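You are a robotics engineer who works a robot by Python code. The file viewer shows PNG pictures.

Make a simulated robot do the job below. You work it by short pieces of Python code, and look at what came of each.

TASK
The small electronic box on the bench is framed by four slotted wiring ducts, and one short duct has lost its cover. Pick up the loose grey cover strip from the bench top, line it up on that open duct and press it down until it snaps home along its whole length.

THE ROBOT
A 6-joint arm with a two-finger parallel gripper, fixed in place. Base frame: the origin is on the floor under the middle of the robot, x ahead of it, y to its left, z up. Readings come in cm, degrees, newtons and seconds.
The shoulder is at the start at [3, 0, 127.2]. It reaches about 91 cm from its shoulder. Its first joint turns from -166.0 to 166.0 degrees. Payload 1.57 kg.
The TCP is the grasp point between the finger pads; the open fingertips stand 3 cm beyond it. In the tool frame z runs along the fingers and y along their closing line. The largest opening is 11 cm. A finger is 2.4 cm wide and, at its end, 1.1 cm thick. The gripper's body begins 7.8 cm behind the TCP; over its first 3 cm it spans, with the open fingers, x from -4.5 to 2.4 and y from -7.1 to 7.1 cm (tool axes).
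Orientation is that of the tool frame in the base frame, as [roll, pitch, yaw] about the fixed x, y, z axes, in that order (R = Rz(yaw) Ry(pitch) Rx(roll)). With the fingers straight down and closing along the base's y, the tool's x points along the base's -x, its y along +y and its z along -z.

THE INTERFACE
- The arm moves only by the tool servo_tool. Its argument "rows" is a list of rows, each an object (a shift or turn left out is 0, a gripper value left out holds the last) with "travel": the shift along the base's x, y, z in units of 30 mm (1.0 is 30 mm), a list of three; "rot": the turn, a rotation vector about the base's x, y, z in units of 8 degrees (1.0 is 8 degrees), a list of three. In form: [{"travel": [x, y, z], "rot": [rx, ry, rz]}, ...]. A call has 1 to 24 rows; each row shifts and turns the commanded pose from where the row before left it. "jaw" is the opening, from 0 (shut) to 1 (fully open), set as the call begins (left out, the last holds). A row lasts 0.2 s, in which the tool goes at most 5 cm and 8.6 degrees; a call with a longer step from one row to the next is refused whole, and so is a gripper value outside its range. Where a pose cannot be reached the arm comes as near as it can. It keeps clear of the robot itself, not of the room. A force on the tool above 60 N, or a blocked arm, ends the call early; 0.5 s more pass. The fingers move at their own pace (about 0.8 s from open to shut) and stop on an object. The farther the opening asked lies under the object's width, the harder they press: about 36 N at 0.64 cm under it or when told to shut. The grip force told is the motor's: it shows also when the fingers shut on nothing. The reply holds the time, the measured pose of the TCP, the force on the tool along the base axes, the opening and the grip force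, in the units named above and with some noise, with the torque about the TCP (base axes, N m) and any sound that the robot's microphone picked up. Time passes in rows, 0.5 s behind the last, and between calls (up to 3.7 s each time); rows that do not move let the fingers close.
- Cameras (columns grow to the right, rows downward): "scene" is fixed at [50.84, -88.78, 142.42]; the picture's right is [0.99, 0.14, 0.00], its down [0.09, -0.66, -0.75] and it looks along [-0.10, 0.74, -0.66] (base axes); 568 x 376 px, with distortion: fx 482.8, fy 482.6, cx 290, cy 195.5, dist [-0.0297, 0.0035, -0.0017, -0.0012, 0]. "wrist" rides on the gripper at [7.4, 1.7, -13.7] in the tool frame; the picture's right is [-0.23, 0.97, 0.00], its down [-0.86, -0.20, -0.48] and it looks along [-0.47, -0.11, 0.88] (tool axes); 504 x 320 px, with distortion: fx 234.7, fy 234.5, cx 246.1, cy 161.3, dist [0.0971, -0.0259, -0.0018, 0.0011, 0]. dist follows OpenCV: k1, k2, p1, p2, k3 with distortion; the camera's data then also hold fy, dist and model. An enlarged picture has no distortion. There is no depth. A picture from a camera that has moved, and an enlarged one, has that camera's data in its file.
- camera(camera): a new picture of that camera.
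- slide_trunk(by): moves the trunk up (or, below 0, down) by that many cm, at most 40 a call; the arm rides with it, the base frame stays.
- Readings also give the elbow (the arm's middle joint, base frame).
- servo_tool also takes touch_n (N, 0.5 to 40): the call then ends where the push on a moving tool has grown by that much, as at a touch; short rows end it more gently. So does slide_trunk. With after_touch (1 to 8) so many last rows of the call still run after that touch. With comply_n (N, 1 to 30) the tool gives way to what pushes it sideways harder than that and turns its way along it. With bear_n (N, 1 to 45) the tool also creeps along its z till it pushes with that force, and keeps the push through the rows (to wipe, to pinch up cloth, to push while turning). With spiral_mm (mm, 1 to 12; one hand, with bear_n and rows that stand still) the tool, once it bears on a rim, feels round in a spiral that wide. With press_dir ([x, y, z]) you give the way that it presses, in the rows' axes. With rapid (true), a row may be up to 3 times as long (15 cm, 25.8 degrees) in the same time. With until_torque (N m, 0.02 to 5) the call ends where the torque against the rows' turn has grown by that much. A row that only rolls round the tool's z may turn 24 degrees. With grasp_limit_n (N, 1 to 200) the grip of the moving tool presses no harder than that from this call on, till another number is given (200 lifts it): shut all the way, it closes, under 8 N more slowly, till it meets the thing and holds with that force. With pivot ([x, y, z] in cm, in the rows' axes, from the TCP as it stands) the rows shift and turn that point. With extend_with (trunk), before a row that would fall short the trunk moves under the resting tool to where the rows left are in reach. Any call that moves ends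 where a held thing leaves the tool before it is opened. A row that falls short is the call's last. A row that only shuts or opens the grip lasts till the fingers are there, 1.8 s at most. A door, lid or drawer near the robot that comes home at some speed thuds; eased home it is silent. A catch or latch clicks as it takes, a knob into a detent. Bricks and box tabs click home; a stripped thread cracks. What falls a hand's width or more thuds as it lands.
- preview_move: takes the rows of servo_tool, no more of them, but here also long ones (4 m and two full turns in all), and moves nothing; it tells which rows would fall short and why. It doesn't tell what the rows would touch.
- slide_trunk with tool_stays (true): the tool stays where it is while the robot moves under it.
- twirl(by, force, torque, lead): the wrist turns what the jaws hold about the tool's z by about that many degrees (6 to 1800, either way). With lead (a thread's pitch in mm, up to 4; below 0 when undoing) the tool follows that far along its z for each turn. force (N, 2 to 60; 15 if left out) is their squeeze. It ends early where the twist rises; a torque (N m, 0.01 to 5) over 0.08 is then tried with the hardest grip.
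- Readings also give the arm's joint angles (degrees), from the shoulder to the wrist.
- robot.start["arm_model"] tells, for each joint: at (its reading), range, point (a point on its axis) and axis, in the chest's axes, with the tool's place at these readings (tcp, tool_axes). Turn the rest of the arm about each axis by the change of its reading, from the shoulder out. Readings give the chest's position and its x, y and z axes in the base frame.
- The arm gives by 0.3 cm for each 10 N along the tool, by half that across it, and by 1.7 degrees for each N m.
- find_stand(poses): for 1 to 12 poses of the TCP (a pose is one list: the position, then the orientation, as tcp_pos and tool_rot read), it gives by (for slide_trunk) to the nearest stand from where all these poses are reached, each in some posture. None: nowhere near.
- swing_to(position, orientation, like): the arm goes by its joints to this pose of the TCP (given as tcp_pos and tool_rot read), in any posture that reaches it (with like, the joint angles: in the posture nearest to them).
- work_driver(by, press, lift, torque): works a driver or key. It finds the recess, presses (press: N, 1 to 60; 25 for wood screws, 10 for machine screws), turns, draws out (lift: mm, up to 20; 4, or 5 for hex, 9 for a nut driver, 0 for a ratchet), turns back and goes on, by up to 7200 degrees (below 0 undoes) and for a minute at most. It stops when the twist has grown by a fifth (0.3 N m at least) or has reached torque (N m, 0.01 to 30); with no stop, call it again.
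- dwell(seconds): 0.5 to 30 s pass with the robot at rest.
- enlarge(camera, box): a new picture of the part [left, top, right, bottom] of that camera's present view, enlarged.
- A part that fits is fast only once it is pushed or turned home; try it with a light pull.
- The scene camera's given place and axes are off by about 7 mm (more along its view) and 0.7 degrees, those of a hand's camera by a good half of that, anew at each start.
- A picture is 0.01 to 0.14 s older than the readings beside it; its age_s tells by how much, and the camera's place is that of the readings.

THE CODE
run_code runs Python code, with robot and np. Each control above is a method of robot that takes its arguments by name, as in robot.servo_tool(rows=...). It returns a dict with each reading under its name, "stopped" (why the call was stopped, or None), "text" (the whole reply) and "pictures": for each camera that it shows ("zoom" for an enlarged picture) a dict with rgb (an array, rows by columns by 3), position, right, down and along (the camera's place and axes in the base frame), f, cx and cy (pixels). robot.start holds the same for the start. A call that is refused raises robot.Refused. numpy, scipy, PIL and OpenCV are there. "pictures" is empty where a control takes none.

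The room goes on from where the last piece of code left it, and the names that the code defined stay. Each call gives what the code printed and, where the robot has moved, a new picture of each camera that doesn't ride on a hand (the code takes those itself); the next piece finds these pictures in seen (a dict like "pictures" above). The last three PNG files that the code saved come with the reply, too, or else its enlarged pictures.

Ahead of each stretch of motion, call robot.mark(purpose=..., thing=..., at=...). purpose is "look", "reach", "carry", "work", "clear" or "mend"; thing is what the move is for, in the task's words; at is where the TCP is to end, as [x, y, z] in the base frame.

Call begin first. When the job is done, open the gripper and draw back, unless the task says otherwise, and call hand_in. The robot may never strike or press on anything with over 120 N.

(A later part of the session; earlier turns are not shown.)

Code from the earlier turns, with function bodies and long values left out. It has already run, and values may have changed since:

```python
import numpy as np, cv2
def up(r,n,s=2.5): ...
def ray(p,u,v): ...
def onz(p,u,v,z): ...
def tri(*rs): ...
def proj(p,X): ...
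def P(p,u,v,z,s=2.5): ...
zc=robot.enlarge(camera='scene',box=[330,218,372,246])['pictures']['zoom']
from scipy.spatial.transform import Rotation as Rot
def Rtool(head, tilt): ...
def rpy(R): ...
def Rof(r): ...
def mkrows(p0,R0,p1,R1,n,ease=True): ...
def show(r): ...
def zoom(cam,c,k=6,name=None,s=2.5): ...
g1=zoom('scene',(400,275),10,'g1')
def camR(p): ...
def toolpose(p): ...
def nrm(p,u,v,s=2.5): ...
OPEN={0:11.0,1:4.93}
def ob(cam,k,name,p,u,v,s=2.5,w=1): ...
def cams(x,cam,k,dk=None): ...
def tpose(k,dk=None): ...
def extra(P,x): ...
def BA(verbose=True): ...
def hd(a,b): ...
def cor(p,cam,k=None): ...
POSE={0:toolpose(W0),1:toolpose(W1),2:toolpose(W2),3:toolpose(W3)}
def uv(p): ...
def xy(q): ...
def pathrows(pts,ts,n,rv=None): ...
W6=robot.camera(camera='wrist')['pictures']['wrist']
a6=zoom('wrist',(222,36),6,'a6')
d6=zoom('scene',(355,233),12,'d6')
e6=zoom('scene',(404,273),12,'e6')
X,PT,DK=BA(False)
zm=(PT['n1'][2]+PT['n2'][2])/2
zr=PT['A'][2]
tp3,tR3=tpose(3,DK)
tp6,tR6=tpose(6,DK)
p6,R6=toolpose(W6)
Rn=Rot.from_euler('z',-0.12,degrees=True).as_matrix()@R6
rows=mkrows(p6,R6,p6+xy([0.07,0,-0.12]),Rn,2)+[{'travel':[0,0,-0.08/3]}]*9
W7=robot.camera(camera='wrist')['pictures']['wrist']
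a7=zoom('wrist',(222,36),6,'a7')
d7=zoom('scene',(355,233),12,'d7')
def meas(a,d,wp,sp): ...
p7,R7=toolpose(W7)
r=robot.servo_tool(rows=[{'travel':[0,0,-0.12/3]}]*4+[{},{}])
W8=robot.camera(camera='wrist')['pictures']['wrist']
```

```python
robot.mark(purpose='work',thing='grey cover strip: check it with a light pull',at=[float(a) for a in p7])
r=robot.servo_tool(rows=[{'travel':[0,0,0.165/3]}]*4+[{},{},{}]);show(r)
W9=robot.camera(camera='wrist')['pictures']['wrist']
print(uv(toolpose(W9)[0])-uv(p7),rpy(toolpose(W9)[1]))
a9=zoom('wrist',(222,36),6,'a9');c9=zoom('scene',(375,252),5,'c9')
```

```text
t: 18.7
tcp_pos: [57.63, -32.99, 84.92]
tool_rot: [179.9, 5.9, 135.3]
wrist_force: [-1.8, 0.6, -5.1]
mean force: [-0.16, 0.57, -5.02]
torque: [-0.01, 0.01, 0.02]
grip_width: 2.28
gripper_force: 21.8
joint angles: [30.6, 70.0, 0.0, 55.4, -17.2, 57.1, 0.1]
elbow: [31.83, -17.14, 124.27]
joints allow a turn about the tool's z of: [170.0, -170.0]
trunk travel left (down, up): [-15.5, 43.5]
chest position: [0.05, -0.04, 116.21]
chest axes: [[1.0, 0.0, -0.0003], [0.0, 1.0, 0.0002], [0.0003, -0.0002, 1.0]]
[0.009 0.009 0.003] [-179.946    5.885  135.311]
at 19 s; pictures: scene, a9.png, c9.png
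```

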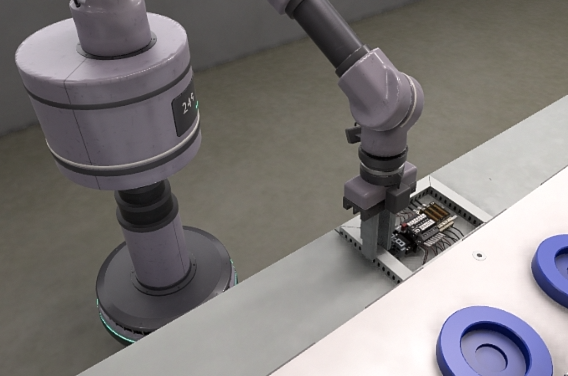

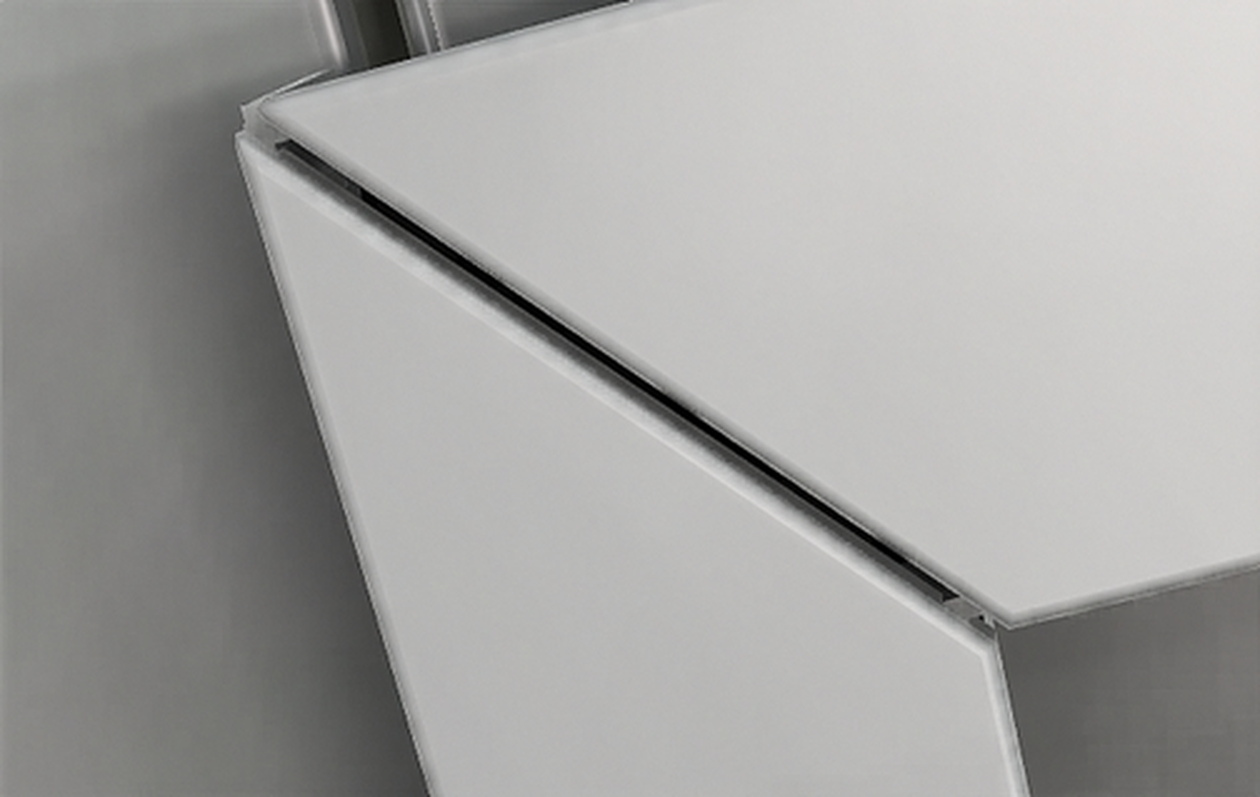

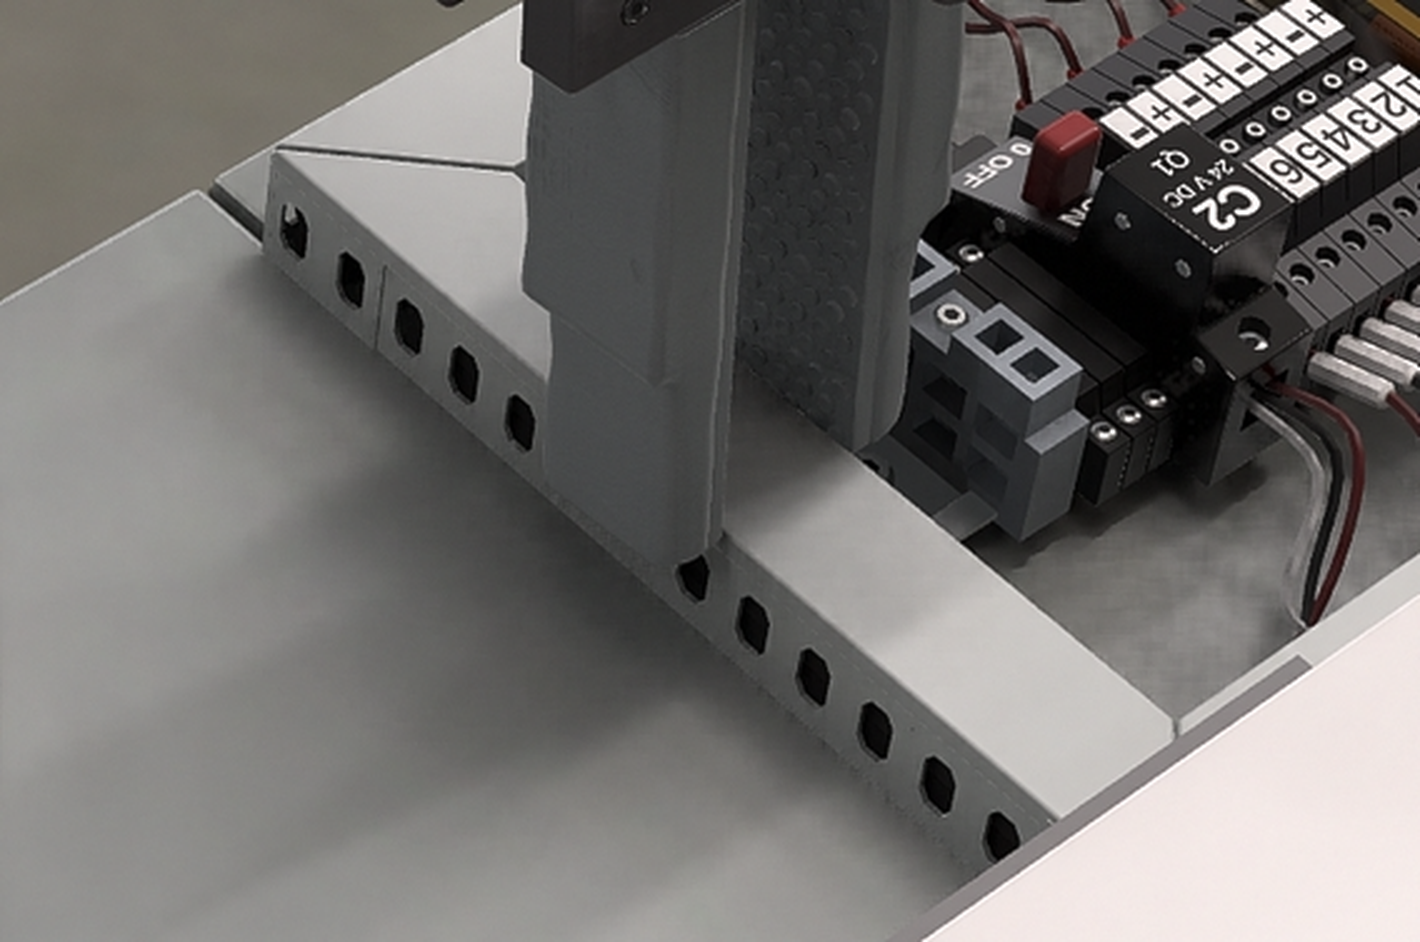

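```python
end=xy([-1.0,-4.0,14.0])
robot.mark(purpose='clear',thing='grey cover strip',at=[float(a) for a in p7+end])
rows=pathrows([xy(q) for q in ([0,0,0],[0,0,0.7],[0,-0.3,4],[-0.6,-2.4,10.5],[-1,-4,14])],[0,1.2,3.5,6.5,9],9)
print(robot.preview_move(rows=rows)['text'])
r=robot.servo_tool(rows=[{}],jaw=0.29);show(r)
if r['grip_width']>2.8:
    r=robot.servo_tool(rows=rows);show(r)
W10=robot.camera(camera='wrist')['pictures']['wrist'];up(W10,'w10',3)
px=proj(cor(W10,'w'),[xy([17.4,72.6,82.1])])[0]
b10=zoom('wrist',px,6,'b10');c10=zoom('scene',(412,232),3,'c10')
```

```text
every row is in reach
t: 19.9
tcp_pos: [57.63, -32.99, 84.93]
tool_rot: [179.9, 5.9, 135.3]
wrist_force: [0.6, 0.2, 0.1]
mean force: [-0.37, 0.21, 0.03]
torque: [0.02, -0.01, -0.02]
grip_width: 3.24
gripper_force: 0.2
joint angles: [30.6, 70.1, 0.0, 55.3, -17.2, 57.1, 0.1]
elbow: [31.76, -17.25, 124.48]
joints allow a turn about the tool's z of: [170.0, -170.0]
trunk travel left (down, up): [-15.5, 43.5]
chest position: [0.02, -0.02, 116.21]
chest axes: [[1.0, 0.0, 0.0], [0.0, 1.0, 0.0], [0.0, 0.0, 1.0]]
t: 22.1
tcp_pos: [54.21, -31.0, 99.17]
tool_rot: [179.9, 6.0, 135.3]
wrist_force: [-0.1, -0.5, 0.4]
torque: [-0.03, -0.03, -0.02]
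grip_width: 3.24
gripper_force: 0.1
joint angles: [30.5, 48.4, 0.0, 72.0, -18.8, 62.9, -1.8]
elbow: [27.4, -14.37, 135.7]
joints allow a turn about the tool's z of: [170.0, -170.0]
trunk travel left (down, up): [-15.5, 43.5]
chest position: [0.03, -0.02, 116.21]
chest axes: [[1.0, 0.0, -0.0001], [0.0, 1.0, 0.0], [0.0001, 0.0, 1.0]]
at 22 s; pictures: scene, w10.png, b10.png, c10.png
```

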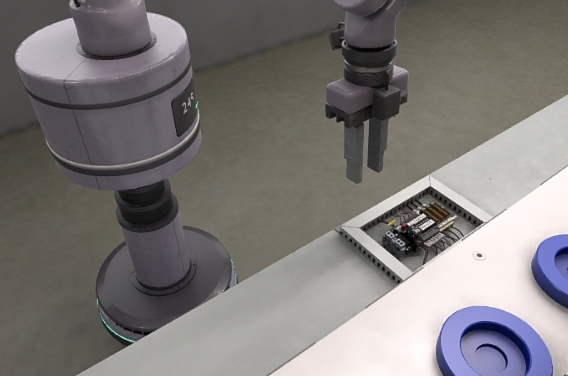

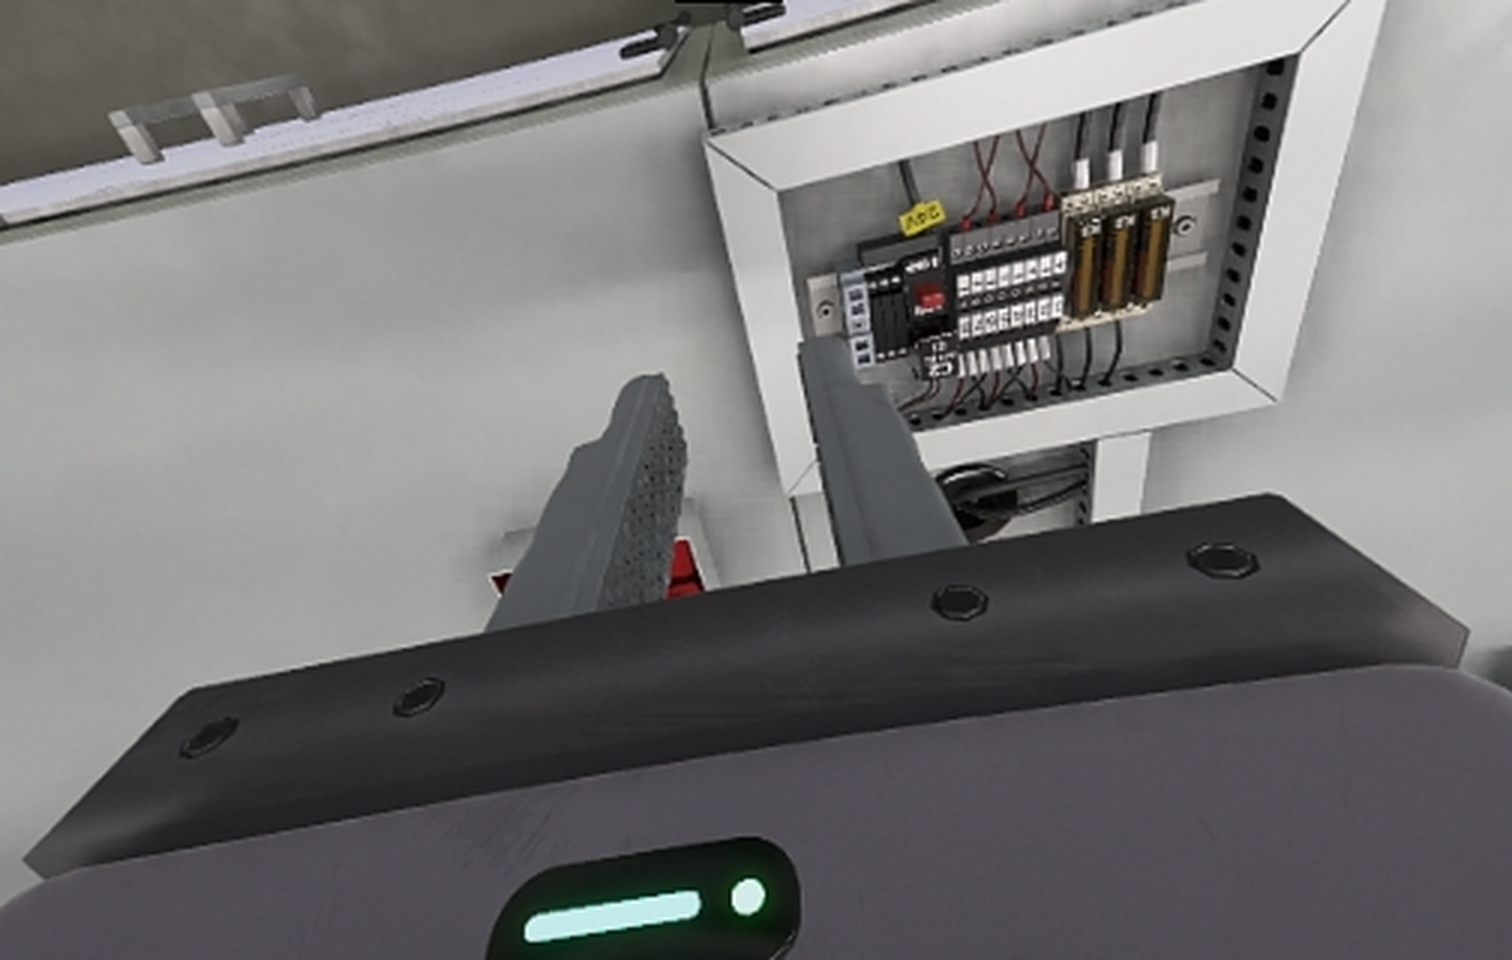

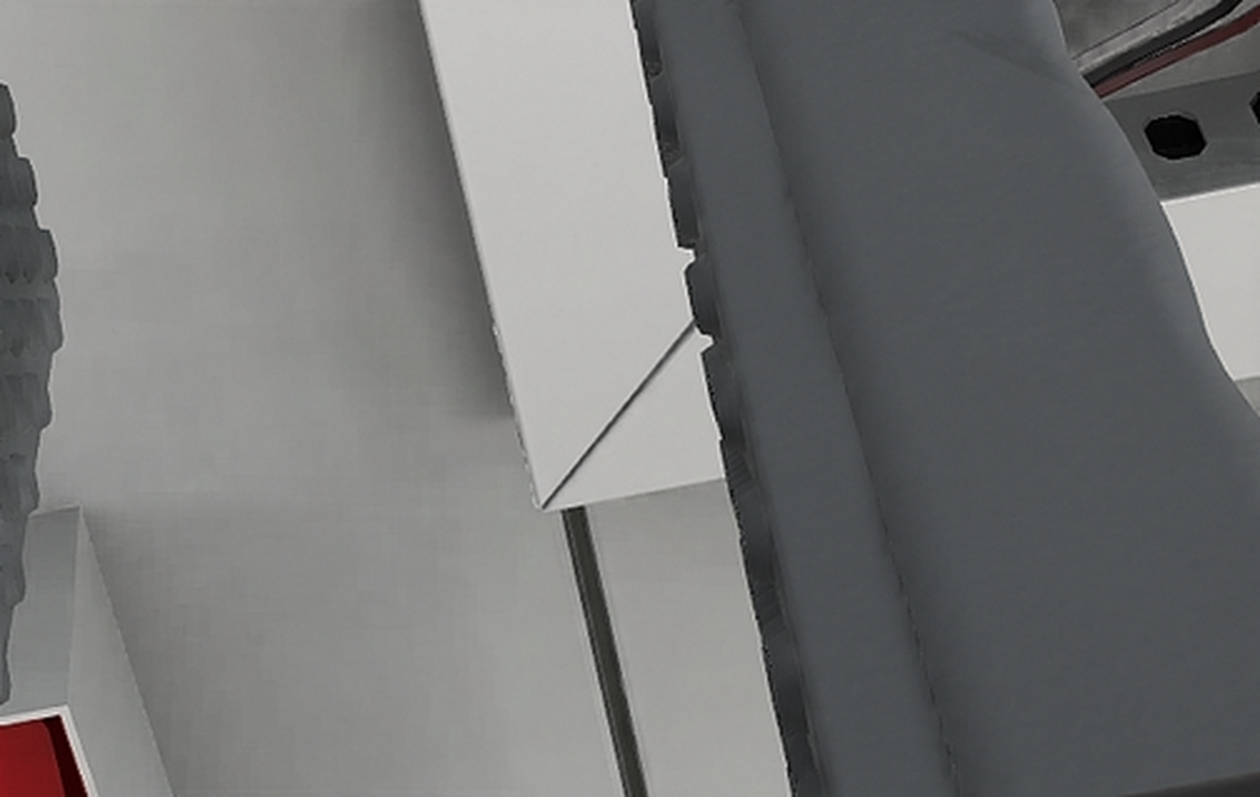

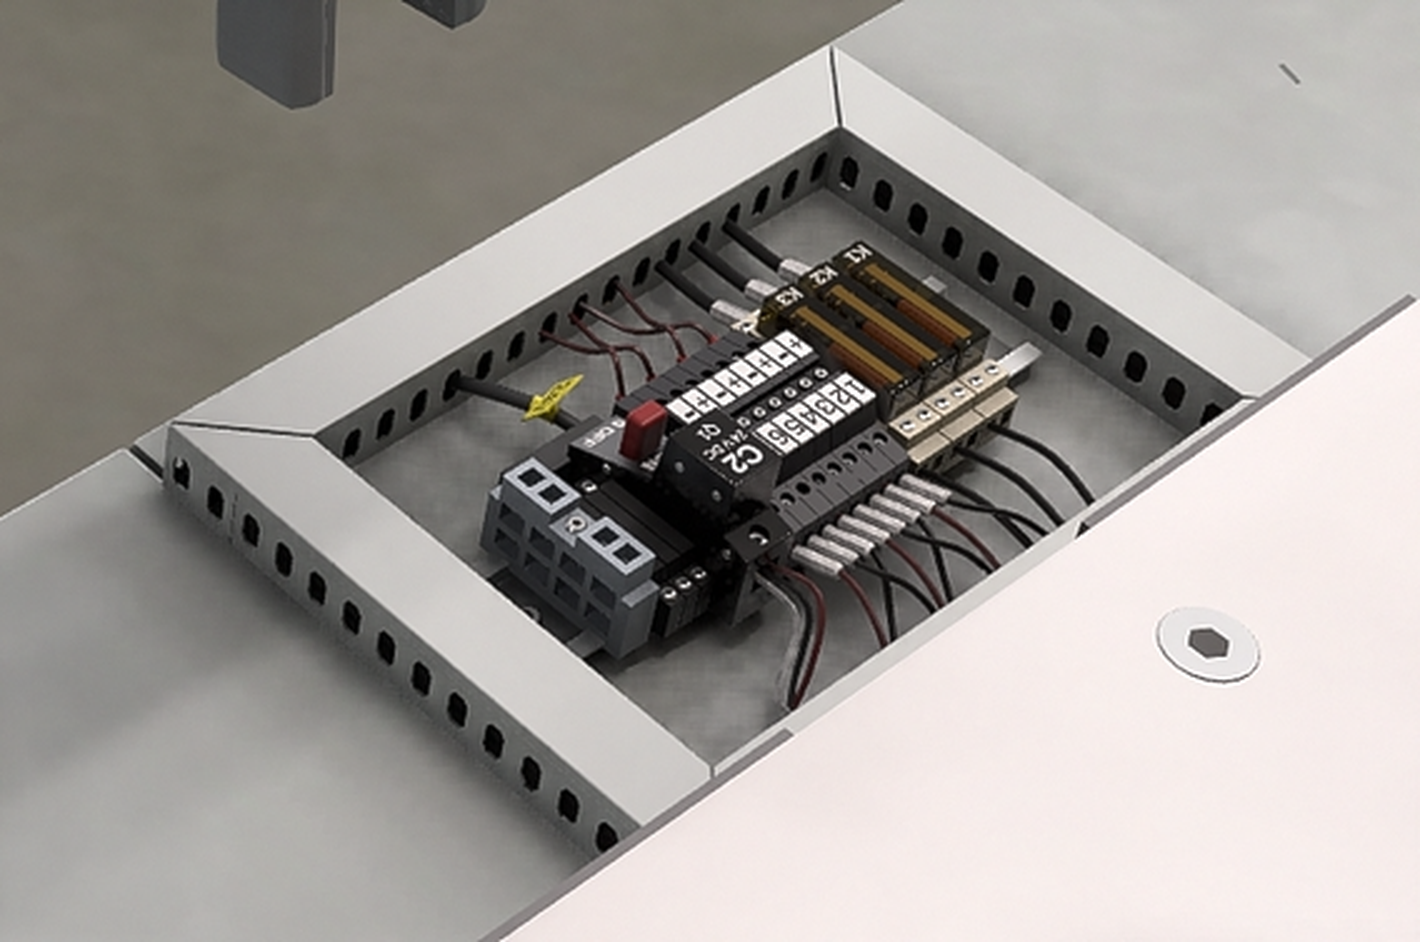

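Request:
hand_in()

```text
Handed in.
```

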